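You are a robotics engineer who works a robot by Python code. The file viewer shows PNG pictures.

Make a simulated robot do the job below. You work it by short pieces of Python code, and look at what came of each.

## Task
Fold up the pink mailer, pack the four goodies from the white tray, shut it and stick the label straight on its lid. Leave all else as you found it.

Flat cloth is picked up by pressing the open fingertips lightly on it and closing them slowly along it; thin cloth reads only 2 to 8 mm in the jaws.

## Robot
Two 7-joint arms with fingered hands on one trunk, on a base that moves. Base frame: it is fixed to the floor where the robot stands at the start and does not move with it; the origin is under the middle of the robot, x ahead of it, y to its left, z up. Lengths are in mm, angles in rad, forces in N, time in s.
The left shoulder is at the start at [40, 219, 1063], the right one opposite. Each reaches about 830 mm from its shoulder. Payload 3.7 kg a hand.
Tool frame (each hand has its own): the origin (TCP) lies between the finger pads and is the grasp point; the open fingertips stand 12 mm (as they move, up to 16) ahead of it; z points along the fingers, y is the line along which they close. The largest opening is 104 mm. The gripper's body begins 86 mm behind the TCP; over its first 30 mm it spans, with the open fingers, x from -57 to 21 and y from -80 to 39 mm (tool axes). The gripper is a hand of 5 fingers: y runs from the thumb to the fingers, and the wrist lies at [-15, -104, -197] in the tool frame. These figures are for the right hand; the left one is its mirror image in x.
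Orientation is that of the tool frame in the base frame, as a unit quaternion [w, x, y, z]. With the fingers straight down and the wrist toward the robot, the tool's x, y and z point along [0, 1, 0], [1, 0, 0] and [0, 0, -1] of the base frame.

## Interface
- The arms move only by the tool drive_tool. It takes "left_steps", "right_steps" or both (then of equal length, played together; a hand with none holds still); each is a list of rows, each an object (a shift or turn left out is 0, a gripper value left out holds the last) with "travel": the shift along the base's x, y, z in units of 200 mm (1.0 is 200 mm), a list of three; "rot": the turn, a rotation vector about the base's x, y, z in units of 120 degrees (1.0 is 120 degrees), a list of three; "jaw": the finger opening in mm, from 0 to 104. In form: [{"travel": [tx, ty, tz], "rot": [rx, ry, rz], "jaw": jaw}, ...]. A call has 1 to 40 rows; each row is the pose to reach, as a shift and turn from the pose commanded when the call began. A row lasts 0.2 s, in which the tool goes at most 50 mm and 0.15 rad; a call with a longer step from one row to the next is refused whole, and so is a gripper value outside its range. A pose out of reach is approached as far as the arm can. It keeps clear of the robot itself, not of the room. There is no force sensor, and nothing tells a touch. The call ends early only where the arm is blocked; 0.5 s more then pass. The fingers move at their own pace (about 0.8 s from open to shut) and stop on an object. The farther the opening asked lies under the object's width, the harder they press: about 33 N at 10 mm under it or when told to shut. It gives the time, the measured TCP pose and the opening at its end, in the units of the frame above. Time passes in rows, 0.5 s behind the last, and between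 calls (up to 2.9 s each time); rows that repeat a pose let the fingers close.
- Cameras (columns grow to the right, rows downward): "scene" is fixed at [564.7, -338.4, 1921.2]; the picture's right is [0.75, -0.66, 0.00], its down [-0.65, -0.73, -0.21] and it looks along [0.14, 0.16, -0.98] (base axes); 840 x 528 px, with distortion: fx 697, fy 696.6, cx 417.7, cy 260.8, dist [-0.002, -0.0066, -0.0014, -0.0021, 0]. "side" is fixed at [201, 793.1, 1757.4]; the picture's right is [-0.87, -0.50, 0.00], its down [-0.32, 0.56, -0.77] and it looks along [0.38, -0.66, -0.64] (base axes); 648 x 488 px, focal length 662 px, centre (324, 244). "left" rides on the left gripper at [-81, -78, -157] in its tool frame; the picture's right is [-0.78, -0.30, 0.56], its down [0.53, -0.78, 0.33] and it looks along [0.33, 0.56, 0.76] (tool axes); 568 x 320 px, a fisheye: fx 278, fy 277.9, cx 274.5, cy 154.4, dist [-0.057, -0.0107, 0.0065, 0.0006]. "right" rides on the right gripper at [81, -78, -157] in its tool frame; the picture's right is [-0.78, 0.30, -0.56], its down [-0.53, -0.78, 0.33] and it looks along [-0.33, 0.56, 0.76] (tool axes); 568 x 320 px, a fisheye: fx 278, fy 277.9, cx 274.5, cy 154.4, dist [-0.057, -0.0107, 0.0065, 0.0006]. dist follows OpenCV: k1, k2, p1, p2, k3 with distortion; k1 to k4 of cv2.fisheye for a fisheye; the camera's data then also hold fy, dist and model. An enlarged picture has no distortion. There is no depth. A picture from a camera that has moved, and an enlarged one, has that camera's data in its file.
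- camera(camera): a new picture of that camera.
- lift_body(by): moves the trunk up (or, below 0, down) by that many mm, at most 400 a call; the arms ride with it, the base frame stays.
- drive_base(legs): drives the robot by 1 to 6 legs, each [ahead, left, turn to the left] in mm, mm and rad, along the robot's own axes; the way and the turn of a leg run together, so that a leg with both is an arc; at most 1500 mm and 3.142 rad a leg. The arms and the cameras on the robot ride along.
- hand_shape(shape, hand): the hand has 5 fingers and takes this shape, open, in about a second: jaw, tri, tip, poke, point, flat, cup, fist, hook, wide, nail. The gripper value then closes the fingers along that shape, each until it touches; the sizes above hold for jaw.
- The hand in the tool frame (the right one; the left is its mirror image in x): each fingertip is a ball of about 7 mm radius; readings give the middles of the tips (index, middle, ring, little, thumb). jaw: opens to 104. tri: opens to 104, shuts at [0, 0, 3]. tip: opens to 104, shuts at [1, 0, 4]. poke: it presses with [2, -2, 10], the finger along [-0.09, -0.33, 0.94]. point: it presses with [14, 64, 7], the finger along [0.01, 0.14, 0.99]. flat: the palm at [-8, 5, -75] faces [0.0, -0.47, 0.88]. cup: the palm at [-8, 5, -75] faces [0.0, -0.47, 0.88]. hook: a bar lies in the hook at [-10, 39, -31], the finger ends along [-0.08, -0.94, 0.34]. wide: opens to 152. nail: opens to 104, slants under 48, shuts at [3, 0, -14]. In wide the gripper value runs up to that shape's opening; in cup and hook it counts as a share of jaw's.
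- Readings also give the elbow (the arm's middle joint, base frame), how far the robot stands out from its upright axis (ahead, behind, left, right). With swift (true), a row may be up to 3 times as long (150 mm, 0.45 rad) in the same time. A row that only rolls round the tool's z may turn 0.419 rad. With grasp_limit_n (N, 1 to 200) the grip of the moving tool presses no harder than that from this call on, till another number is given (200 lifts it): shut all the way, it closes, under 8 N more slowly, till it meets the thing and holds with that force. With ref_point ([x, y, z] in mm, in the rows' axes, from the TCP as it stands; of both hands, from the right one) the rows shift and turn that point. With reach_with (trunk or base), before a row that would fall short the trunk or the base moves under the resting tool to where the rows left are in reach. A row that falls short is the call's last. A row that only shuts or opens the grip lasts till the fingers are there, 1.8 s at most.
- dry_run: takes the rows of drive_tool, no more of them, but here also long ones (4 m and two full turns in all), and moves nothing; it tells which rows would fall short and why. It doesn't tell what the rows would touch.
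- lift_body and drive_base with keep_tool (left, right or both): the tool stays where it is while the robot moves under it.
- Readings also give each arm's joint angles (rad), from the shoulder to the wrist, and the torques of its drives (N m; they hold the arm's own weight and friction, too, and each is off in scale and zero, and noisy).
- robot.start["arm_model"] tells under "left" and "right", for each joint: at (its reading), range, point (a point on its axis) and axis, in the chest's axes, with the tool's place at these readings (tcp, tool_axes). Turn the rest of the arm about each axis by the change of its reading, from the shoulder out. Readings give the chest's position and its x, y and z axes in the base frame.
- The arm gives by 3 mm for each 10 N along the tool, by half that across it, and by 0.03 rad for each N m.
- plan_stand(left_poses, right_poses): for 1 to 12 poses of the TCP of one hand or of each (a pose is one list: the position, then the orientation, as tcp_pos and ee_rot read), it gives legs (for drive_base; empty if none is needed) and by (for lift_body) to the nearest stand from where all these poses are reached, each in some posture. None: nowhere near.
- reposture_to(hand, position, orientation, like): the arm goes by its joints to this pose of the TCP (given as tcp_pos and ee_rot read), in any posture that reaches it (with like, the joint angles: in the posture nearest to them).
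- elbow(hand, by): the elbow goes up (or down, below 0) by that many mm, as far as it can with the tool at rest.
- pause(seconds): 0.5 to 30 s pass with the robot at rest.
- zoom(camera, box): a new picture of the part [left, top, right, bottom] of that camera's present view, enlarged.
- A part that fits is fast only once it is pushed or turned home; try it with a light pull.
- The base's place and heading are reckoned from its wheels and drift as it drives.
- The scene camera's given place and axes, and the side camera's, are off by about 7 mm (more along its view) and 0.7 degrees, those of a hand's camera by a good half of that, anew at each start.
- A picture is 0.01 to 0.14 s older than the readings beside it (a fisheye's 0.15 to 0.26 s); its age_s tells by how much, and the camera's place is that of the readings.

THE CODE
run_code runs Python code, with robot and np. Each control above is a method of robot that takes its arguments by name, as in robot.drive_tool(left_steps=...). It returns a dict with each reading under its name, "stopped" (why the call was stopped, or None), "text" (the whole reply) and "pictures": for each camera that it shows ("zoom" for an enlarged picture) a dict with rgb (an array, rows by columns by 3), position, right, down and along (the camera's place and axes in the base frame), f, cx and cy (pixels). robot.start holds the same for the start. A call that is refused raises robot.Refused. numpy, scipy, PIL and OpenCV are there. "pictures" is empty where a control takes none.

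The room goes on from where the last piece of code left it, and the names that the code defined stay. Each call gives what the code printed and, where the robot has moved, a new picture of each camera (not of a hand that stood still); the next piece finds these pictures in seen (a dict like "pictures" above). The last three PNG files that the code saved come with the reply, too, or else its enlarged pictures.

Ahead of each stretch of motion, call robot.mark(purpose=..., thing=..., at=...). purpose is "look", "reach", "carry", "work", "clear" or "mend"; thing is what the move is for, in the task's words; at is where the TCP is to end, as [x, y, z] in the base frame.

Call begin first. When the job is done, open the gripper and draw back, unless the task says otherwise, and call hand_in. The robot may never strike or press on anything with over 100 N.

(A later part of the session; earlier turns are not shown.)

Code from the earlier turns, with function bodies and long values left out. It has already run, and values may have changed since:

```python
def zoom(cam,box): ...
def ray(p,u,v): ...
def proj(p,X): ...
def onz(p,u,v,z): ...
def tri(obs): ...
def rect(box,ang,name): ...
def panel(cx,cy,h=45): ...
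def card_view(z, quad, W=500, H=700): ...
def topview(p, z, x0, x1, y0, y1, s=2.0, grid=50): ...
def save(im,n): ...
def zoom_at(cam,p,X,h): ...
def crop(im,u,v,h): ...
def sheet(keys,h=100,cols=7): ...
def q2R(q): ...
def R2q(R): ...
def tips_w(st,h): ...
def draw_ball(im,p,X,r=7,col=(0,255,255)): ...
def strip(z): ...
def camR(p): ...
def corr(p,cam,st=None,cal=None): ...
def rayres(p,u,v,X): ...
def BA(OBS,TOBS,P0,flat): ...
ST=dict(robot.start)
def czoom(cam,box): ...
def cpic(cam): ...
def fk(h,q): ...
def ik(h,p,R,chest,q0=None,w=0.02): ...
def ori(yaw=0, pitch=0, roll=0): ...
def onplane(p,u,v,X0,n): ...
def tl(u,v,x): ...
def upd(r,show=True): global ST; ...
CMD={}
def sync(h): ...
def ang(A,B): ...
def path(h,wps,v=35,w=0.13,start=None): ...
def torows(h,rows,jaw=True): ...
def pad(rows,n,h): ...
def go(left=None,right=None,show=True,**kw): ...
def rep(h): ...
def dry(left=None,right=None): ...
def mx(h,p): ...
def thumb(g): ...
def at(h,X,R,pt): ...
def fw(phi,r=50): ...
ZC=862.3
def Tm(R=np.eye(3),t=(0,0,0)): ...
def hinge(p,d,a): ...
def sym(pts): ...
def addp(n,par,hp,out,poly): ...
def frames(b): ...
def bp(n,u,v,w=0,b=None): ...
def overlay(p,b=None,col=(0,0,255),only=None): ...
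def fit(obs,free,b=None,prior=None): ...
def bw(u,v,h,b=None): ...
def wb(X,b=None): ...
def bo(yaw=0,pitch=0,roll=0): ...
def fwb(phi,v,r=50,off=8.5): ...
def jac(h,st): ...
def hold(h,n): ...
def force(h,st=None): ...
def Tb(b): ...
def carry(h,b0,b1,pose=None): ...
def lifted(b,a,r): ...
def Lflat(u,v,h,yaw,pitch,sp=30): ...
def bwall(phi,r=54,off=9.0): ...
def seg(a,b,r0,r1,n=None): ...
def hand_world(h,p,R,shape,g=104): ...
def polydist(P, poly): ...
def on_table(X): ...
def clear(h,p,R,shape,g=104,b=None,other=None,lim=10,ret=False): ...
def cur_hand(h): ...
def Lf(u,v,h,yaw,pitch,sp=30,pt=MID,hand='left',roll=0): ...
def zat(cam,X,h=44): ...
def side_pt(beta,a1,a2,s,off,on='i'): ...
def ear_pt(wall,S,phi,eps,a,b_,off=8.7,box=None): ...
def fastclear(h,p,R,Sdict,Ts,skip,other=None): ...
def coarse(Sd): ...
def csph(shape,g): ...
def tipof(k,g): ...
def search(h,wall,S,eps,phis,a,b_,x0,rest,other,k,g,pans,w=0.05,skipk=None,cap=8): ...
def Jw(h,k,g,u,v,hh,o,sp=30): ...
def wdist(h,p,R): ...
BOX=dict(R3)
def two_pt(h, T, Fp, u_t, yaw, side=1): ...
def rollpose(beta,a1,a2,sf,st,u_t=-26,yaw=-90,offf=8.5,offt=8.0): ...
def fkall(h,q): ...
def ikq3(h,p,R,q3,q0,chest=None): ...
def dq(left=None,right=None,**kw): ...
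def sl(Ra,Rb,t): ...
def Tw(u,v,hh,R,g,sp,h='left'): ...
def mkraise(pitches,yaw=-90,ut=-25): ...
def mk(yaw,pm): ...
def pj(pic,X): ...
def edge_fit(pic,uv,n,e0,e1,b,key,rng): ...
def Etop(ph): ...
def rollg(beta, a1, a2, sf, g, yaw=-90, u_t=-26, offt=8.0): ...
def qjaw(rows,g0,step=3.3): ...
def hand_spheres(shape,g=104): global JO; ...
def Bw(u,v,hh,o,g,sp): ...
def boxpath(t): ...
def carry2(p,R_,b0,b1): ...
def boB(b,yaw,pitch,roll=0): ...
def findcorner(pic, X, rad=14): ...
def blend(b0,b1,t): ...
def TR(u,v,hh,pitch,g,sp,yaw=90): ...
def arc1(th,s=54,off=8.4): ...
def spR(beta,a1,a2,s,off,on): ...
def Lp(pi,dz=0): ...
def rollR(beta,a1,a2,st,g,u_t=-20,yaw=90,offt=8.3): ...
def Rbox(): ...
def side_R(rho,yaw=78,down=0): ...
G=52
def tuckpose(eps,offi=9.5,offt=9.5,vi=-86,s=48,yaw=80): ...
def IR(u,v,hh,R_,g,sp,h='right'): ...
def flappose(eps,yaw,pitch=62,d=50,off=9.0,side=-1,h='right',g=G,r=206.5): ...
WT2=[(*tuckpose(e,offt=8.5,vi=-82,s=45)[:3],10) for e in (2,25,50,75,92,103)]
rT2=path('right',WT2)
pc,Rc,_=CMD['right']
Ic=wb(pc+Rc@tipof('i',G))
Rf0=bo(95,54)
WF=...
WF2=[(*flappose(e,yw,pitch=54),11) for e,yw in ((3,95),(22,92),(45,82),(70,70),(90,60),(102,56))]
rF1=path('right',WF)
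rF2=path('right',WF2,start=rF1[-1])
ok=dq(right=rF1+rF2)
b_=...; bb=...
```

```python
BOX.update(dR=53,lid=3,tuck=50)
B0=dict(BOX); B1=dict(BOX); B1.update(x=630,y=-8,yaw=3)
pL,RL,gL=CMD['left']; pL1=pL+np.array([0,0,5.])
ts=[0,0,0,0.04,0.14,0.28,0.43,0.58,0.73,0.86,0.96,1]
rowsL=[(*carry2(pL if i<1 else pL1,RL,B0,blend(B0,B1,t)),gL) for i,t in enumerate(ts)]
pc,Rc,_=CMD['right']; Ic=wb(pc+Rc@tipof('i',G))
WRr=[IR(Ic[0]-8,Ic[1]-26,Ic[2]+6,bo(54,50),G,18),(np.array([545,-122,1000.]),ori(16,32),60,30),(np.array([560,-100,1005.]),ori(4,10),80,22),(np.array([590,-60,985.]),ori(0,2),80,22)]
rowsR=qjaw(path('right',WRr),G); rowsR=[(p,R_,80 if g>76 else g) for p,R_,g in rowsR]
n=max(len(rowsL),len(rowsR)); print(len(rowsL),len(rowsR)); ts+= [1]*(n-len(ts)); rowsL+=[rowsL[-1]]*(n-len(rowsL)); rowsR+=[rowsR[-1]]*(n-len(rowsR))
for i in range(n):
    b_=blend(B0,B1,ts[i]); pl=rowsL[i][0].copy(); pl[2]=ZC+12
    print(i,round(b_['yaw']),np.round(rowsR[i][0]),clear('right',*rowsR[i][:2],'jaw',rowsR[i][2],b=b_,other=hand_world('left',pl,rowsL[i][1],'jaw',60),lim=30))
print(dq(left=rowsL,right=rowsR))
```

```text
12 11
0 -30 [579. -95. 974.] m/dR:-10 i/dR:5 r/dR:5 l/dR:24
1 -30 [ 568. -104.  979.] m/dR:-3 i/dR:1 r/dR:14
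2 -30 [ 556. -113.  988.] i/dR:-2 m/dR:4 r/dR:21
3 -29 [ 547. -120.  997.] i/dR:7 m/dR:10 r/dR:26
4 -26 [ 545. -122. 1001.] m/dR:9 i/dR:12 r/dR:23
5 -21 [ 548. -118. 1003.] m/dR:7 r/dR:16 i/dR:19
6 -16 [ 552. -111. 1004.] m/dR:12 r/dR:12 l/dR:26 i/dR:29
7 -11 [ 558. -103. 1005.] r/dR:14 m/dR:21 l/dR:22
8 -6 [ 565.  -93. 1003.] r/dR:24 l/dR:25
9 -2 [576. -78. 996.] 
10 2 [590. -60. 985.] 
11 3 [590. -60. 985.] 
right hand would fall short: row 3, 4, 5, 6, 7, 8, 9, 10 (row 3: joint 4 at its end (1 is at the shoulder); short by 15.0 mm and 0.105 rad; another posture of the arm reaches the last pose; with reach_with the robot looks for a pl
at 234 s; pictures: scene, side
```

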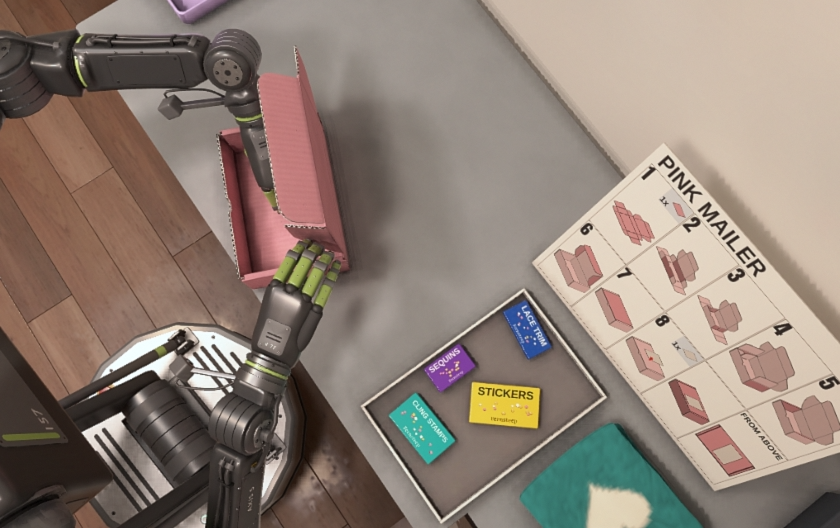

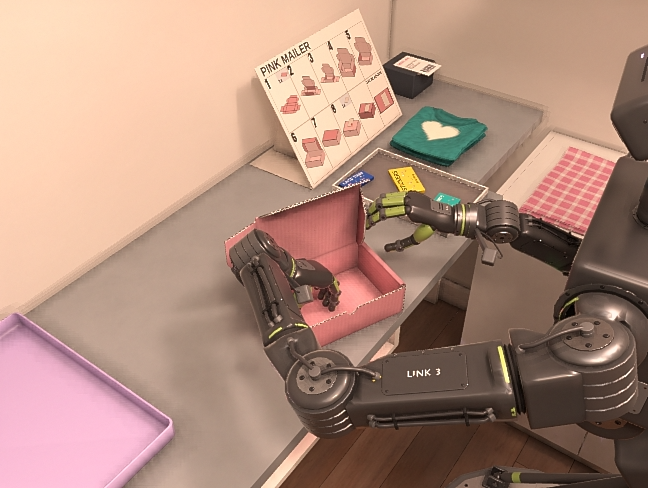

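```python
ts=[0,0,0,0,0.04,0.14,0.28,0.43,0.58,0.73,0.86,0.96,1]
rowsL=[(*carry2(pL if i<1 else pL1,RL,B0,blend(B0,B1,t)),gL) for i,t in enumerate(ts)]
WRr=[(np.array([574,-112,976.]),ori(38,48),G,16),(np.array([556,-130,990.]),ori(50,32),G,22),(np.array([556,-122,1000.]),ori(42,16),64,22),(np.array([572,-92,998.]),ori(22,6),80,22),(np.array([596,-58,982.]),ori(4,2),80,22)]
rowsR=qjaw(path('right',WRr),G); rowsR=[(p,R_,80 if g>76 else g) for p,R_,g in rowsR]
n=max(len(rowsL),len(rowsR)); print(len(rowsL),len(rowsR)); ts+= [1]*(n-len(ts)); rowsL+=[rowsL[-1]]*(n-len(rowsL)); rowsR+=[rowsR[-1]]*(n-len(rowsR))
for i in range(n):
    b_=blend(B0,B1,ts[i]); pl=rowsL[i][0].copy(); pl[2]=ZC+12
    print(i,round(b_['yaw']),np.round(rowsR[i][0]),round(wdist('right',*rowsR[i][:2])),clear('right',*rowsR[i][:2],'jaw',rowsR[i][2],b=b_,other=hand_world('left',pl,rowsL[i][1],'jaw',60),lim=30))
print(dq(left=rowsL,right=rowsR))
```

```text
13 13
0 -30 [583. -99. 973.] 268 m/dR:-9 i/dR:-0 r/dR:6 l/dR:25 r/lid:25 m/lid:27
1 -30 [ 575. -111.  975.] 270 i/dR:-5 m/dR:-3 r/dR:13
2 -30 [ 567. -120.  980.] 269 i/dR:-4 m/dR:1 r/dR:17
3 -30 [ 559. -127.  985.] 272 m/dR:3 i/dR:4 r/dR:18
4 -29 [ 556. -130.  990.] 280 m/dR:-1 i/dR:10 r/dR:13
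5 -26 [ 556. -128.  996.] 274 m/dR:-4 r/dR:3 i/dR:16 l/dR:22
6 -21 [ 556. -124. 1000.] 274 r/dR:-6 l/dR:8 m/dR:9 i/dR:29
7 -16 [ 557. -118. 1000.] 274 l/dR:1 r/dR:6 m/dR:22
8 -11 [ 562. -109.  999.] 278 l/dR:7 r/dR:17
9 -6 [569. -97. 999.] 289 l/dR:17 r/dR:29
10 -2 [576. -86. 997.] 302 l/dR:28
11 2 [585. -72. 990.] 319 
12 3 [596. -58. 982.] 341 
every row is in reach
at 234 s; pictures: scene, side
```

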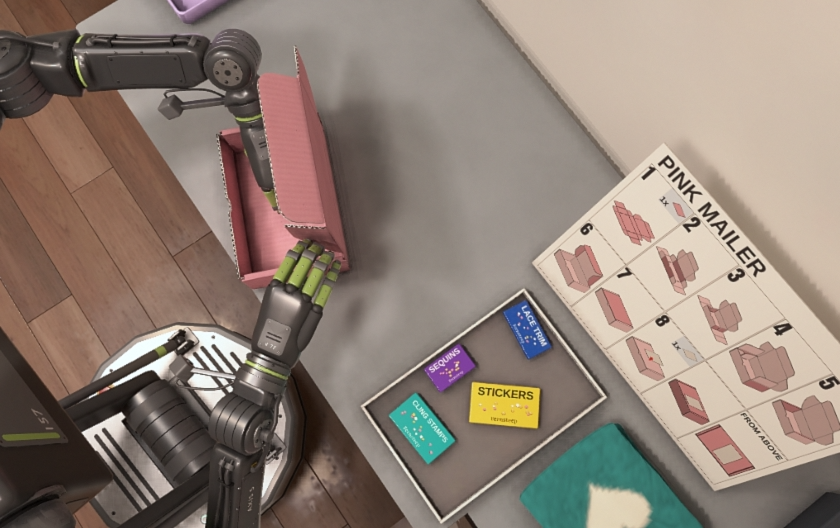

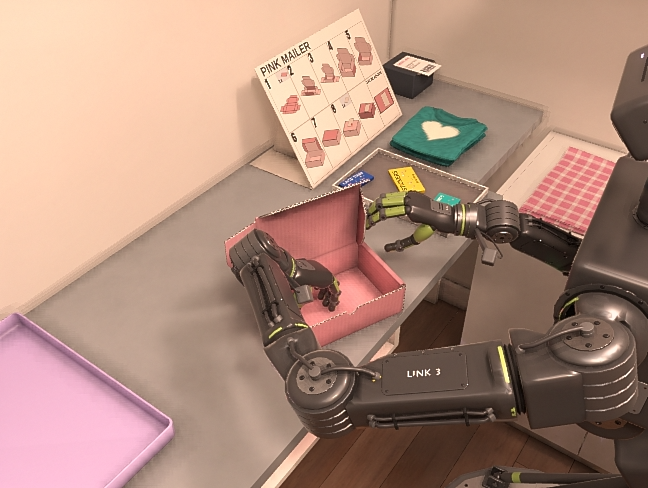

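```python
B1.update(x=644,y=-8,yaw=3)
def bl2(t):
    b=blend(B0,B1,t); b['x']+=20*np.sin(np.pi*min(1,t*1.0))**0.7 if 0<t<1 else 0; return b
rowsL=[(*carry2(pL if i<1 else pL1,RL,B0,bl2(t)),gL) for i,t in enumerate(ts)]
out=[clear('right',*rowsR[i][:2],'jaw',rowsR[i][2],b=bl2(ts[i]),lim=10) for i in range(n)]; print(out)
ok=dq(left=rowsL,right=rowsR); print(ok)
if ok.startswith('every'):
    robot.mark(purpose='carry',thing='pink mailer, square onto the desk',at=[float(x) for x in rowsL[-1][0]])
    r=go(left=rowsL,right=rowsR); BOX.update(x=644,y=-8,yaw=0)
    bb=czoom('side',[230,160,430,350]); save(overlay(bb),'b.png')
    s1=czoom('scene',[210,90,430,330]); save(overlay(s1),'s.png')
```

```text
['m/dR:-9 i/dR:-0 r/dR:6', 'i/dR:-5 m/dR:-3', 'i/dR:-4 m/dR:1', 'm/dR:3 i/dR:4', 'm/dR:2', 'r/dR:6 m/dR:9', '', '', '', '', '', '', '']
every row is in reach
left at [632.6, 29.1, 875.6] err [ 3.6 -1.8 10.3] rot err [-0.4 -0.6  0.2] gap 57.8 q [1.272, 0.576, -1.41, 1.595, 1.571, -0.955, -0.429] tau [7.42, -2.92, 0.69, 2.92, 0.64, -0.93, 0.34] t 237.6
right at [594.9, -59.8, 983.0] err [-1.1 -1.8  1. ] rot err [ 0.2 -0.2 -0. ] gap 78.7 q [1.15, 0.452, -1.031, 2.124, 0.688, -1.866, 1.175] tau [13.98, -0.14, 6.37, 1.38, -0.76, 0.39, 0.15] t 237.6
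at 238 s; pictures: scene, right, left, side, b.png, s.png
```

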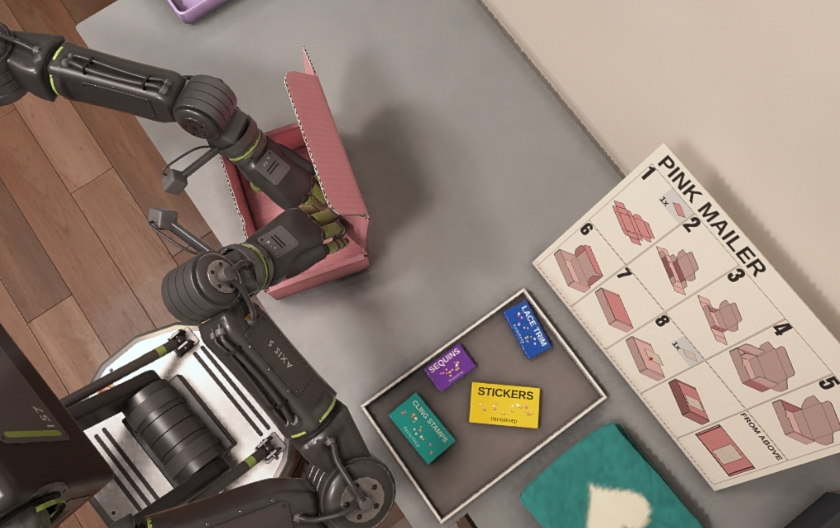

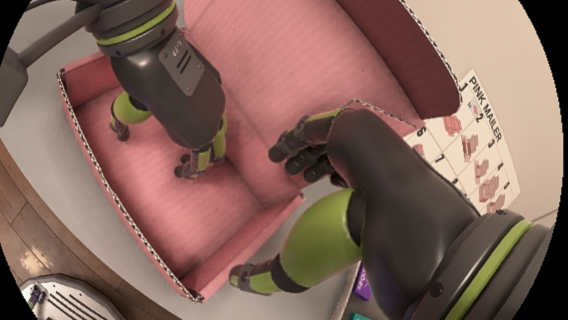

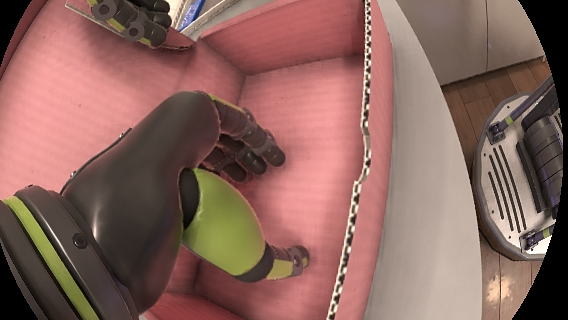

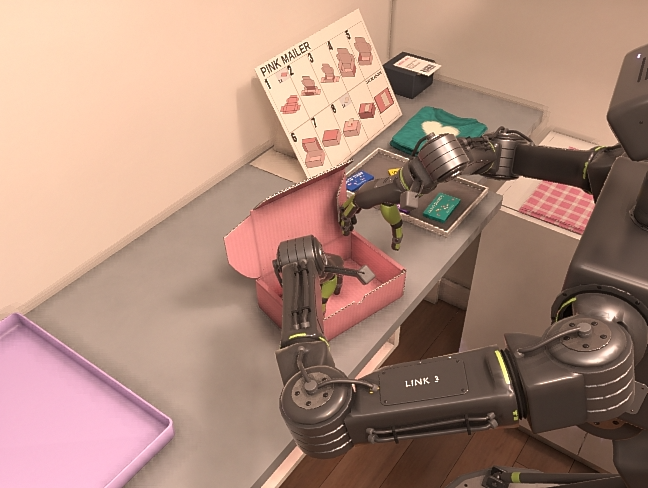

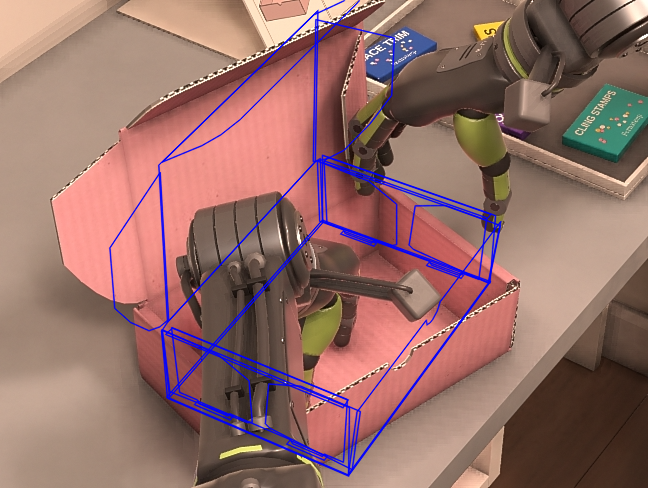

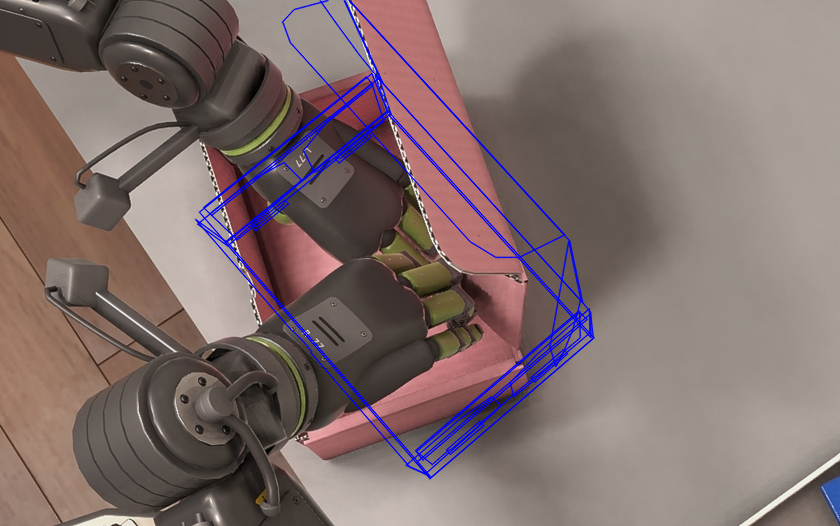

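```python
obs=[(bb,518,281,'F',(-142.4,-113.5)),(bb,122,129,'lid',(287.7,105)),(bb,51,203,'dL',(260,163.6)),(bb,137,306,'B',(142.3,113.3)),(s1,298,434,'F',(-142.4,-113.5)),(s1,528,279,'lid',(287.7,-105)),(s1,326,459,'oR',(-75.7,-116))]
res=fit(obs,['x','y','yaw','lid'],b={**BOX,'yaw':-20,'x':640,'y':10}); BOX.update({k:float(res[k]) for k in ['x','y','yaw','lid']})
BOX['dR']=80
save(overlay(bb),'b.png'); save(overlay(s1),'s.png'); save(overlay(cpic('right')),'r.png')
print([ (k,np.round(wb(v),1).tolist()) for k,v in zip('imrlt',tips_w(ST,'right'))])
print([ (k,np.round(wb(v),1).tolist()) for k,v in zip('imrlt',tips_w(ST,'left'))])
```

```text
{'x': np.float64(637.7), 'y': np.float64(15.2), 'yaw': np.float64(-21.1), 'lid': np.float64(-3.8)} res [3.7 3.  1.  0.6 4.9 0.7 3.1]
[('i', [27.2, -59.4, 118.3]), ('m', [35.0, -74.8, 118.3]), ('r', [40.8, -90.5, 122.3]), ('l', [48.1, -103.9, 136.7]), ('t', [-56.4, -106.0, 115.3])]
[('i', [4.8, -19.2, 10.8]), ('m', [19.4, -12.6, 9.8]), ('r', [34.4, -5.3, 14.9]), ('l', [47.7, 0.9, 26.4]), ('t', [-27.9, 46.6, 10.4])]
at 238 s; pictures: b.png, s.png, r.png
```

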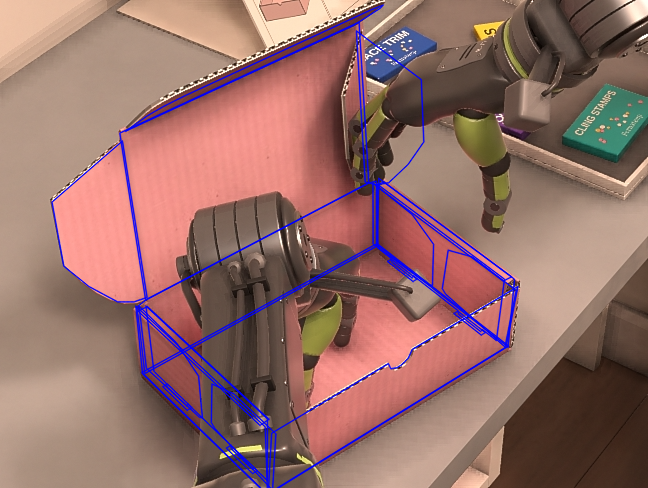

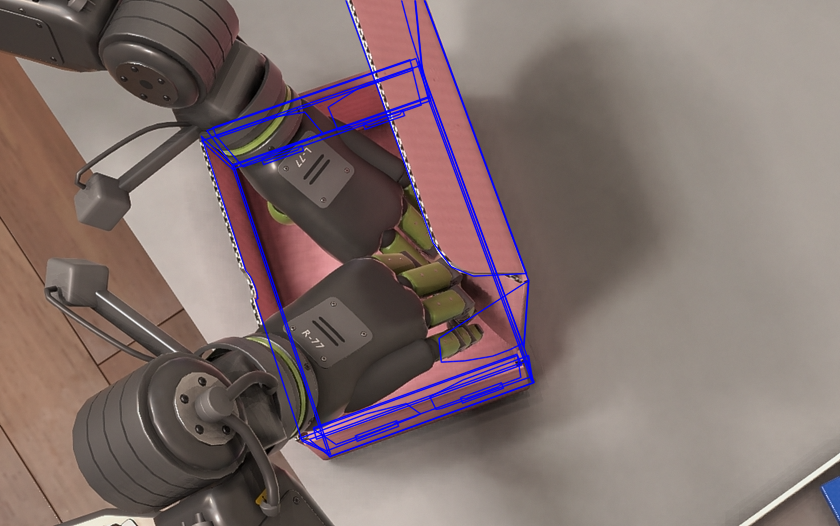

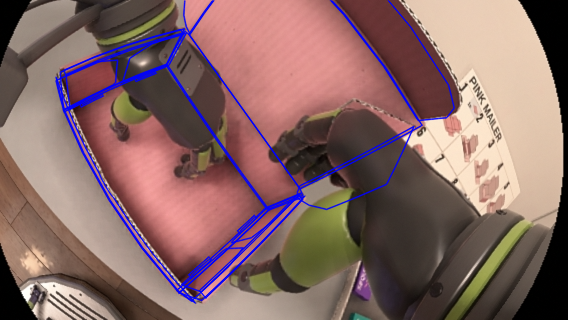

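```python
BOX.update(dR=70,tuck=50,lid=-3)
pl=wb(np.array(ST['left_tcp_pos'])); pr=wb(CMD['right'][0]); print(pl,pr)
WLs=[Bw(pl[0],pl[1],18,(-57,0,0),60,10),Bw(-14,26,62,(-62,0,0),60,28),Bw(-12,80,98,(-76,0,0),60,35),Bw(-6,140,98,(-90,0,0),60,25),Bw(-5,147,84,(-90,0,0),60,10),Bw(-5,148,64,(-90,0,0),60,6)]
rL=path('left',WLs); rL+=[rL[-1]]
WRs=[Bw(-36,-86,122,(18,2,0),80,14),Bw(-52,-76,118,(8,1,0),80,14),Bw(-34,-44,104,(2,0.5,0),80,20),Bw(-10,-20,84,(0,0.3,0),80,22),Bw(-8,-14,40,(0,0.3,0),80,22),Bw(-8,-14,14,(0,0.3,0),80,14),Bw(-8,-14,2,(0,0.3,0),80,7)]
rR=path('right',WRs); print(len(rL),len(rR)); n=max(len(rL),len(rR)); rLx=rL+[rL[-1]]*(n-len(rL)); rRx=rR+[rR[-1]]*(n-len(rR))
for i in range(n):
    oh=hand_world('left',*rLx[i][:2],'jaw',60)
    f_=lambda s:' '.join(x for x in s.split() if 'desk' not in x and 'base' not in x)
    print(i,np.round(wb(rLx[i][0])),f_(clear('left',*rLx[i][:2],'jaw',60,lim=10)),'| R',np.round(wb(rRx[i][0])),f_(clear('right',*rRx[i][:2],'jaw',80,other=oh,lim=12)))
print(dq(left=rLx,right=rRx))
```

```text
[-9.7 11.1 13.3] [-12.5 -83.3 119.7]
14 13
0 [-11.  11.  10.]  | R [-27. -86. 122.] l/dR:-0
1 [-10.  12.  25.]  | R [-39. -85. 122.] l/dR:6
2 [-13.  21.  53.]  | R [-51. -78. 119.] 
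3 [-15.  39.  77.]  | R [-49. -65. 114.] 
4 [-13.  70.  96.]  | R [-37. -48. 106.] 
5 [-10.  99.  98.]  | R [-23. -33.  97.] 
6 [ -8. 126.  98.]  | R [-11. -21.  86.] 
7 [ -6. 141.  98.]  | R [ -9. -16.  67.] 
8 [ -5. 146.  89.] m/sL:9 m/iL:9 i/sL:9 i/iL:10 m/oL:10 | R [ -8. -14.  45.] 
9 [ -5. 147.  81.] m/sL:1 i/sL:1 m/iL:1 i/iL:2 m/oL:2 i/oL:2 r/sL:5 r/iL:5 r/oL:6 | R [ -8. -14.  29.] 
10 [ -5. 148.  74.] m/sL:-6 i/sL:-5 m/iL:-4 i/iL:-3 m/oL:-3 i/oL:-3 r/sL:-2 r/iL:-1 r/oL:-0 r/eBL:7 i/eFL:7 | R [ -8. -14.  16.] 
11 [ -5. 148.  68.] m/sL:-8 m/iL:-8 r/sL:-7 i/sL:-6 r/iL:-5 i/oL:-5 i/iL:-4 m/oL:-4 r/oL:-4 i/eFL:2 r/eBL:2 m/eBL:6 l/sL:9 l/iL:9 l/oL:9 | R [ -8. -14.   8.] t/F:12
12 [ -5. 148.  64.] r/sL:-9 m/iL:-8 r/iL:-8 i/sL:-7 m/sL:-7 i/iL:-5 i/oL:-5 m/oL:-4 r/oL:-4 i/eFL:-2 r/eBL:-2 m/eBL:2 l/sL:4 l/iL:5 l/oL:5 m/eFL:9 l/eBL:10 | R [ -8. -14.   2.] t/F:11
13 [ -5. 148.  64.] r/sL:-9 m/iL:-8 r/iL:-8 i/sL:-7 m/sL:-7 i/iL:-5 i/oL:-5 m/oL:-4 r/oL:-4 i/eFL:-2 r/eBL:-2 m/eBL:2 l/sL:4 l/iL:5 l/oL:5 m/eFL:9 l/eBL:10 | R [ -8. -14.   2.] t/F:11
every row is in reach
at 238 s; pictures: scene, side
```

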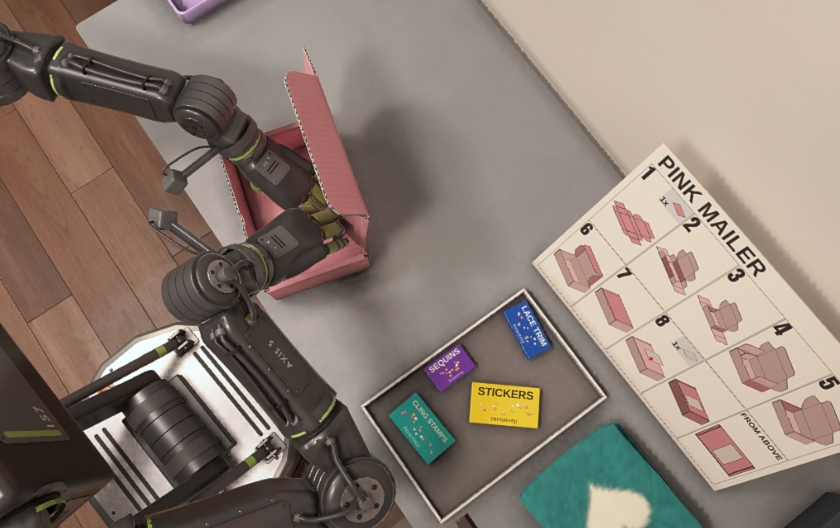

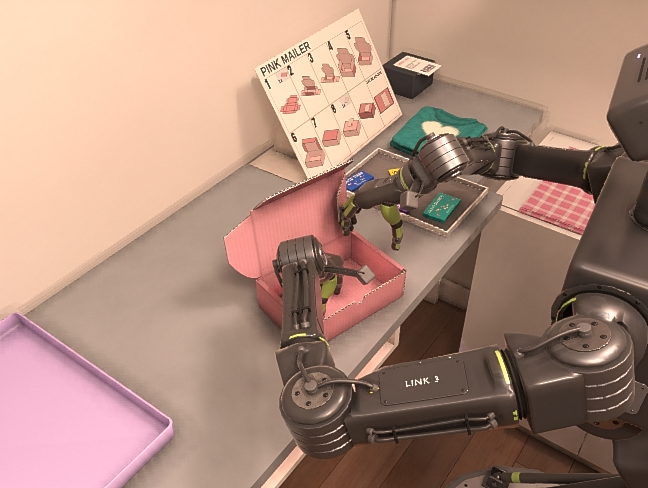

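```python
rLy=[CMD['left']]*2+rL[:9]; n=max(len(rLy),len(rR)); rLy+=[rLy[-1]]*(n-len(rLy)); rRx=rR+[rR[-1]]*(n-len(rR))
print([ ' '.join(x for x in clear('right',*rRx[i][:2],'jaw',80,other=hand_world('left',*rLy[i][:2],'jaw',60),lim=20).split() if 'other' in x or ':' in x and x[0] in 'imrltcpw' and '/' not in x) for i in range(n)])
print([clear('right',*rRx[i][:2],'jaw',80,other=hand_world('left',*rLy[i][:2],'jaw',60),lim=12) for i in range(2,9)])
```

```text
['', '', '', 'i/other palm:17', 'cam/other cam:7 i/other m:9 i/other palm:10 i/other i:12', 'cam/other cam:-9 i/other m:1 i/other palm:13 palm/other palm:14 i/other r:14 palm/other m:17 palm/other i:18 i/other i:19', 'i/other m:17 cam/other cam:17 palm/other m:20', '', '', '', '', '', '']
['', '', 'cam/other cam:7 i/other m:9 i/other palm:10 i/other i:12', 'cam/other cam:-9 i/other m:1', '', '', '']
at 238 s; pictures: none, as the robot has not moved
```

```python
rRy=rR[:3]+[rR[2]]*2+rR[3:]; n=len(rRy); rLy=[CMD['left']]*2+rL[:9]; rLy+=[rLy[-1]]*(n-len(rLy))
chk=[clear('right',*rRy[i][:2],'jaw',80,other=hand_world('left',*rLy[i][:2],'jaw',60),lim=14) for i in range(2,11)]; print(chk)
ok=dq(left=rLy,right=rRy); print(ok)
if ok.startswith('every') and not any('other' in c_ for c_ in chk):
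    robot.mark(purpose='reach',thing='pink mailer left wall top',at=[float(x) for x in rLy[-1][0]])
    r=go(left=rLy,right=rRy)
    print([ (k,np.round(wb(v),1).tolist()) for k,v in zip('imrlt',tips_w(ST,'left'))])
    bb=czoom('side',[215,160,415,350]); save(overlay(bb),'b.png')
    rc=czoom('right',[0,0,200,200]); save(overlay(rc),'r.png')
    lc=czoom('left',[200,60,400,260]); save(overlay(lc),'l.png')
```

```text
['', '', '', '', '', '', '', '', '']
every row is in reach
left at [686.0, 153.2, 952.4] err [ 0.4 -0.1  1.2] rot err [-0.1  0.1  0.3] gap 59.0 q [1.422, 0.51, -1.264, 0.991, 1.977, -1.616, -1.426] tau [19.61, -1.87, 6.65, 1.84, 0.82, -0.13, 0.21] t 241.1
right at [628.3, 5.8, 872.8] err [3.1 0.8 8.5] rot err [ 0.3 -0.4 -0.4] gap 77.4 q [1.391, 0.192, -1.642, 1.707, 0.756, -1.698, 1.885] tau [7.42, -2.43, 1.41, 0.17, 0.99, 0.55, -0.07] t 241.1
[('i', [-10.5, 109.4, 85.7]), ('m', [6.5, 109.7, 85.8]), ('r', [23.1, 108.1, 90.9]), ('l', [37.7, 105.8, 102.2]), ('t', [-5.3, 182.9, 87.0])]
at 241 s; pictures: scene, right, left, side, b.png, r.png, l.png
```

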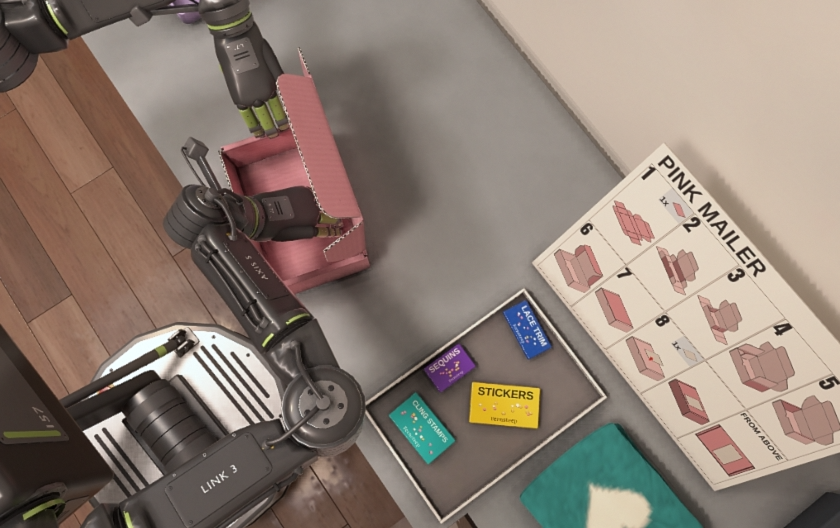

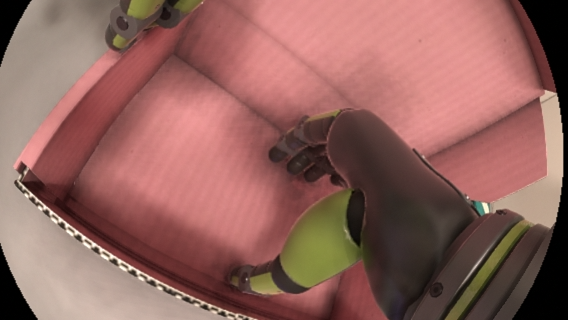

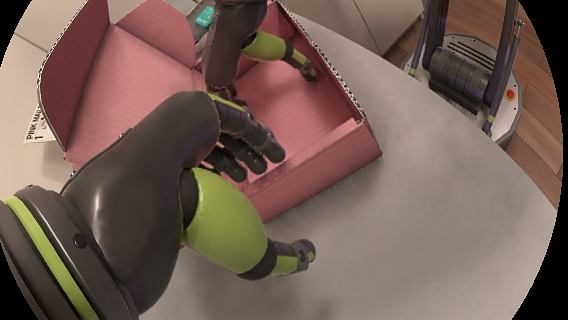

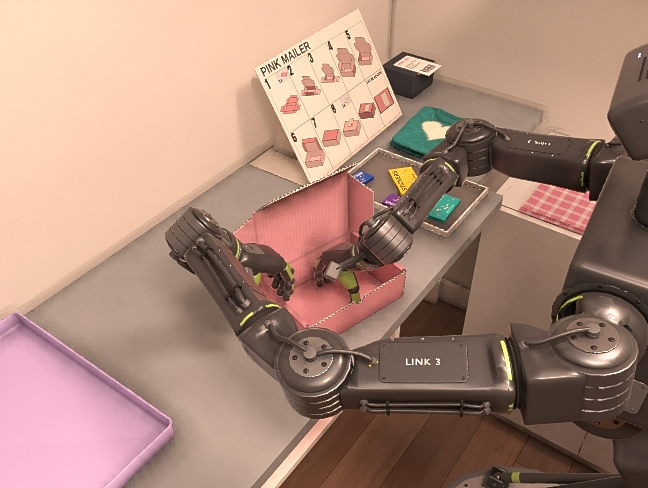

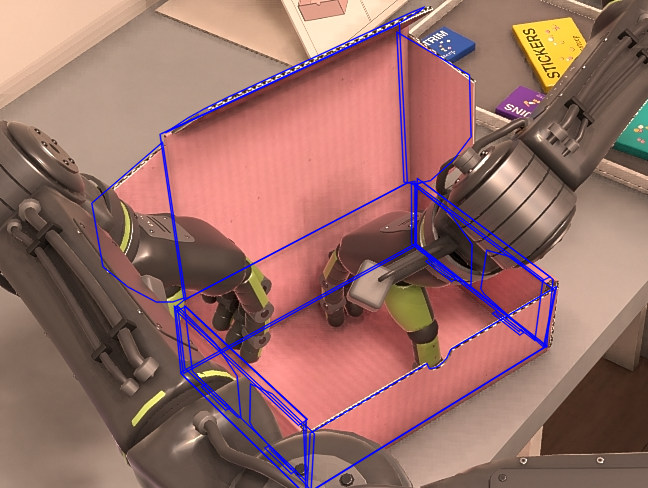

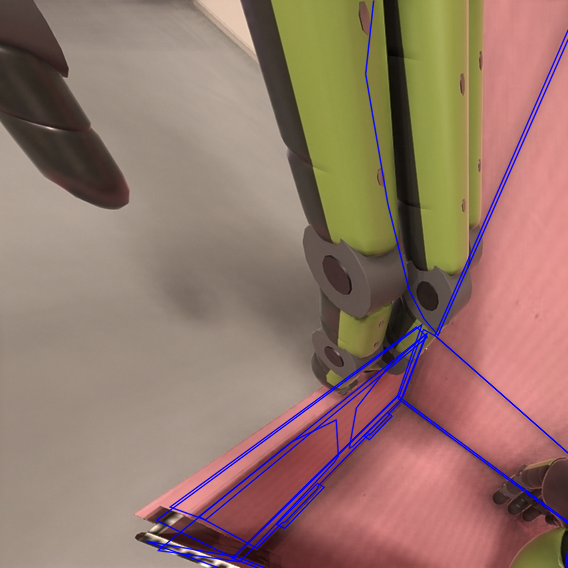

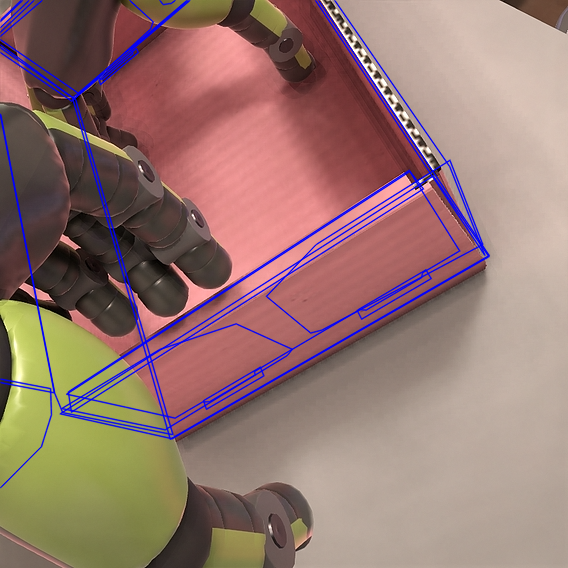

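```python
z0=czoom('right',[60,50,200,220]); save(z0['rgb'],'a.png')
rows=[(bw(-5,v_,h_),bo(-90,0),60) for v_,h_ in ((149,83),(150,76),(151,69),(152,63),(152,63))]
robot.mark(purpose='work',thing='pink mailer left wall top',at=[float(x) for x in rows[-1][0]])
r=go(left=rows)
print([ (k,np.round(wb(v),1).tolist()) for k,v in zip('imrlt',tips_w(ST,'left'))])
z1=czoom('right',[60,50,200,220]); save(z1['rgb'],'b.png')
```

```text
left at [684.5, 155.3, 940.1] err [-3.3 -3.5 14.8] rot err [-2.  0.  0.] gap 58.2 q [1.388, 0.508, -1.246, 0.965, 1.981, -1.604, -1.475] tau [8.36, -0.33, -0.41, 0.95, -2.39, 0.08, 0.1] t 242.6
[('i', [-12.3, 110.2, 75.6]), ('m', [4.5, 111.5, 77.2]), ('r', [20.8, 109.4, 80.2]), ('l', [35.2, 107.4, 91.7]), ('t', [-7.2, 184.2, 73.6])]
at 243 s; pictures: scene, left, side, a.png, b.png
```

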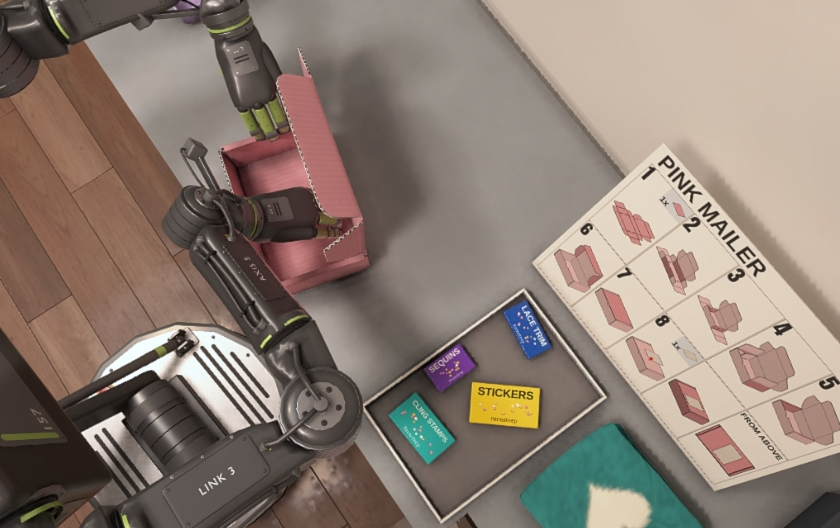

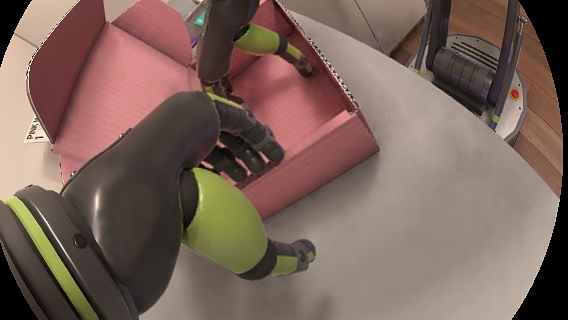

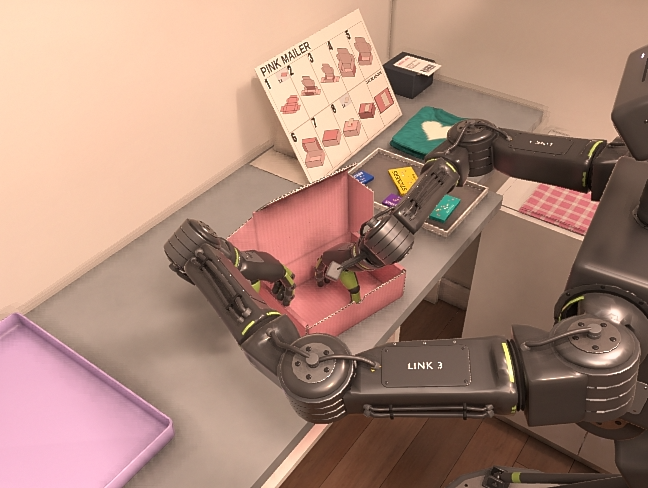

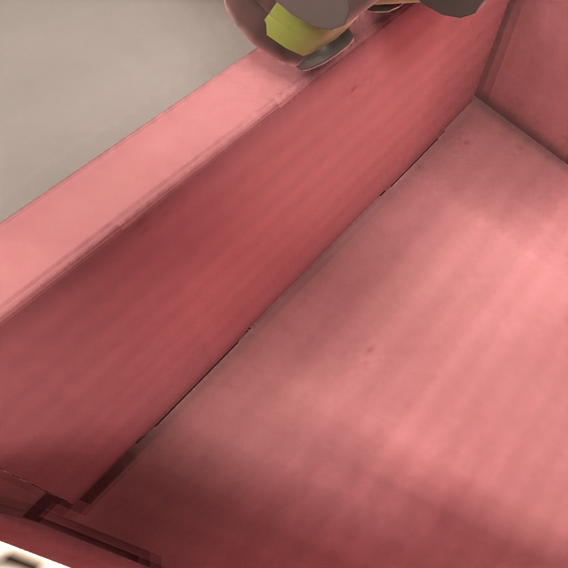

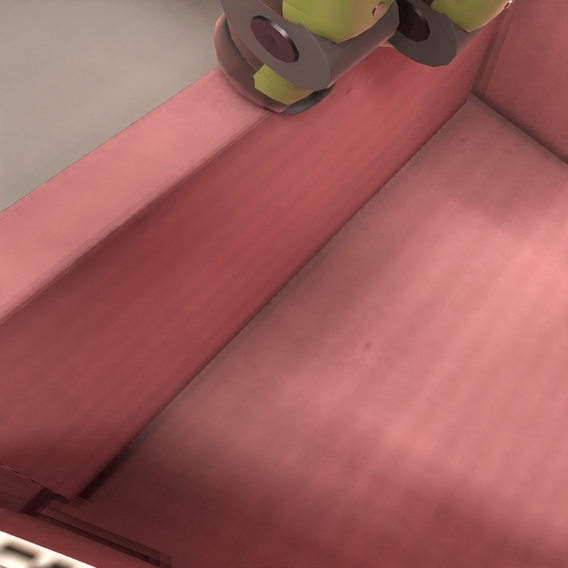

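```python
B0=dict(BOX); B1=dict(BOX); B1.update(x=636,y=-4,yaw=1.0)
pL,RL,gL=CMD['left']; pR,RR,gR=CMD['right']
pL1=pL+np.array([0,0,5.])
ts=[0.03,0.14,0.3,0.48,0.66,0.82,0.95,1]
rowsL=[(*carry2(pL1,RL,B0,blend(B0,B1,t)),gL) for t in ts]; rowsR=[(*carry2(pR,RR,B0,blend(B0,B1,t)),gR) for t in ts]
ok=dq(left=rowsL,right=rowsR); print(ok)
if ok.startswith('every'):
    robot.mark(purpose='carry',thing='pink mailer, square onto the desk',at=[float(x) for x in rowsR[-1][0]])
    r=go(left=rowsL,right=rowsR); BOX.update(x=636,y=-4,yaw=0)
    bb=czoom('side',[230,160,430,350]); save(overlay(bb),'b.png')
    s1=czoom('scene',[210,70,430,330]); save(overlay(s1),'s.png')
```

```text
every row is in reach
left at [627.7, 146.7, 930.9] err [-0.6 -1.2  0.6] rot err [0.  0.  0.1] gap 59.9 q [1.323, 0.799, -1.279, 1.569, 1.876, -1.239, -0.867] tau [16.67, -0.74, 8.04, 1.58, 0.67, 0.25, 0.24] t 244.6
right at [628.6, -12.3, 874.7] err [ 0.4  5.8 10.4] rot err [ 0.2 -0.5 -0.2] gap 78.6 q [1.435, 0.38, -1.688, 1.854, 0.733, -1.405, 1.574] tau [8.14, 2.5, -0.06, -1.66, 0.15, -1.04, -0.27] t 244.6
at 245 s; pictures: scene, right, left, side, b.png, s.png
```

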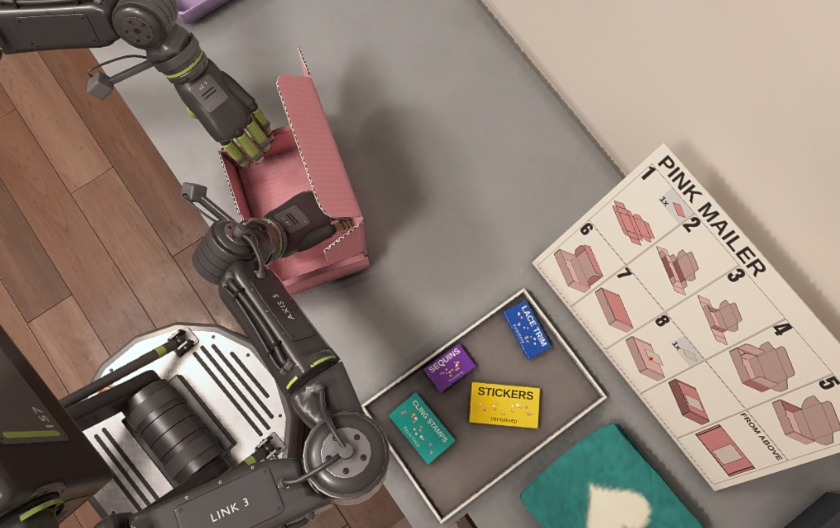

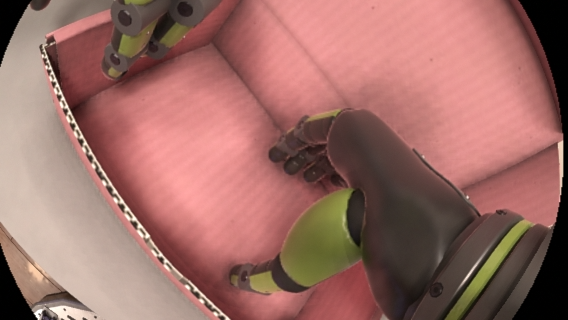

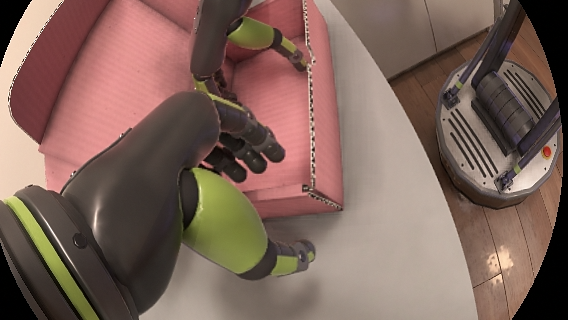

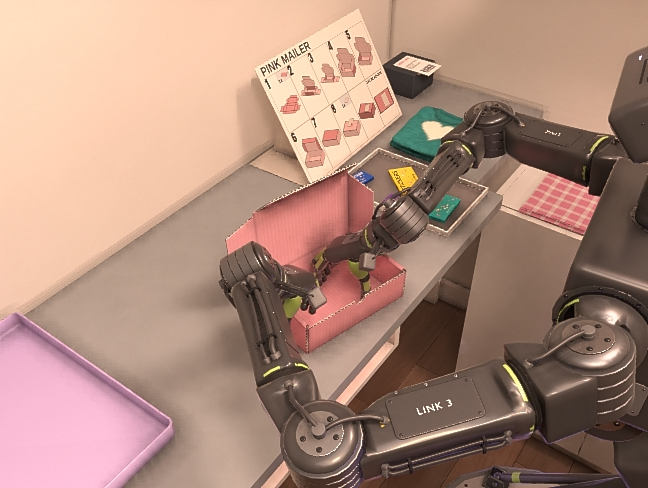

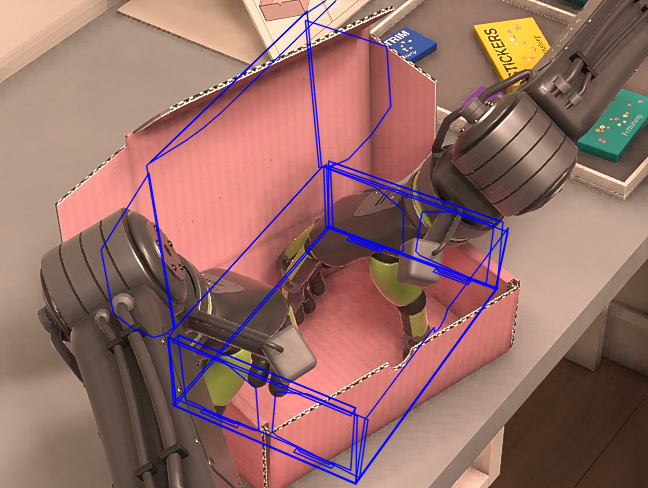

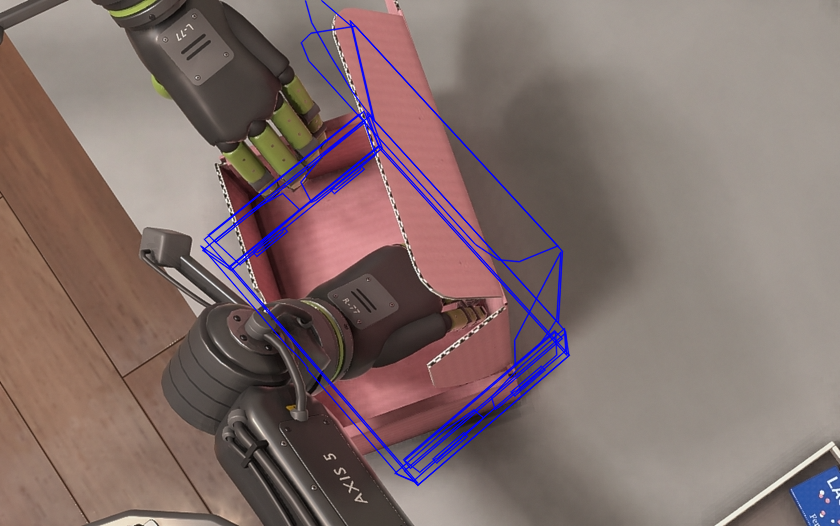

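```python
obs=[(bb,518,281,'F',(-142.4,-113.5)),(bb,127,133,'lid',(287.7,105)),(bb,56,203,'dL',(260,163.6)),(bb,264,430,'F',(-142.4,113.5)),(s1,217,166,'F',(-142.4,113.5)),(s1,506,304,'lid',(287.7,-105)),(s1,428,368,'dR',(260,-163.6)),(bb,435,82,'dR',(260,-163.6))]
res=fit(obs,['x','y','yaw','lid','F','dR'],b={**B0}); BOX.update({k:float(res[k]) for k in ['x','y','yaw','lid','F','dR']})
print(np.round(wb(CMD['left'][0])))
G=52
pc,Rc,_=CMD['left']; pl=wb(pc); PI=44
def IL(u,v,hh,o,sp,g=G): return IR(u,v,hh,bo(*o),g,sp,h='left')
WF=[(pc+np.array([0,0,24.]),Rc,60,14),IL(-10,140,128,(-68,16,0),30),IL(50,188,140,(-68,34,0),35),IL(96,186,132,(-70,PI,0),24),IL(108,158,127,(-70,PI,0),16)]
WF2=[(*flappose(e,yw,pitch=PI,side=1,h='left',off=of),11) for e,yw,of in ((0,-70,13),(22,-68,10),(45,-64,9),(70,-60,9),(88,-56,9),(98,-54,9))]
rF1=qjaw(path('left',WF),60); rF1=[(p,R_,G if g<57 else g) for p,R_,g in rF1]; rF2=path('left',WF2,start=rF1[-1]); print(len(rF1),len(rF2),dq(left=rF1+rF2))
for i,(p,R_,g) in enumerate(rF1): print(i,np.round(wb(p+R_@mx('left',tipof('i',g)))),round(wdist('left',p,R_)),clear('left',p,R_,'jaw',g,other=cur_hand('right'),lim=12))
for (e,w) in zip((0,22,45,70,88,98),WF2):
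    b_=dict(BOX); b_['dL']=e; print(e,np.round(wb(w[0]+w[1]@mx('left',tipof('i',G)))),clear('left',w[0],w[1],'jaw',G,b=b_,other=cur_hand('right'),lim=12))
```

```text
{'x': np.float64(634.4), 'y': np.float64(16.5), 'yaw': np.float64(-22.1), 'lid': np.float64(-2.2), 'F': np.float64(89.2), 'dR': np.float64(73.7)} res [4.4 1.7 0.5 1.6 4.2 1.4 1.2 0.1]
[-55. 119.  68.]
11 11 left hand would fall short: row 7, 8, 9, 10, 11, 12, 13, 14, 15 (row 7: the arm is stretched; short by 11.0 mm and 0.052 rad; another posture of the arm reaches the last pose; with reach_with the robot looks for a place from which
0 [-47.  84.  78.] 463 r/iL:10 r/sL:10 m/iL:12 m/sL:12
1 [-46.  84.  92.] 465 
2 [-36. 106. 111.] 487 
3 [-16. 134. 126.] 523 
4 [  6. 155. 132.] 557 
5 [ 31. 176. 137.] 595 
6 [ 54. 190. 140.] 628 
7 [ 80. 192. 136.] 657 
8 [ 96. 186. 132.] 674 
9 [102. 173. 129.] 672 
10 [108. 158. 127.] 669 i/dL:10
0 [ 94. 153. 128.] i/dL:-5 m/dL:12
22 [ 71. 153. 129.] i/dL:-3
45 [ 52. 144. 130.] i/dL:-1
70 [ 38. 128. 131.] i/dL:-1 m/dL:11
88 [ 33. 113. 132.] i/dL:-1 m/dL:8
98 [ 32. 104. 132.] i/dL:-1 m/dL:6
at 245 s; pictures: scene, side
```

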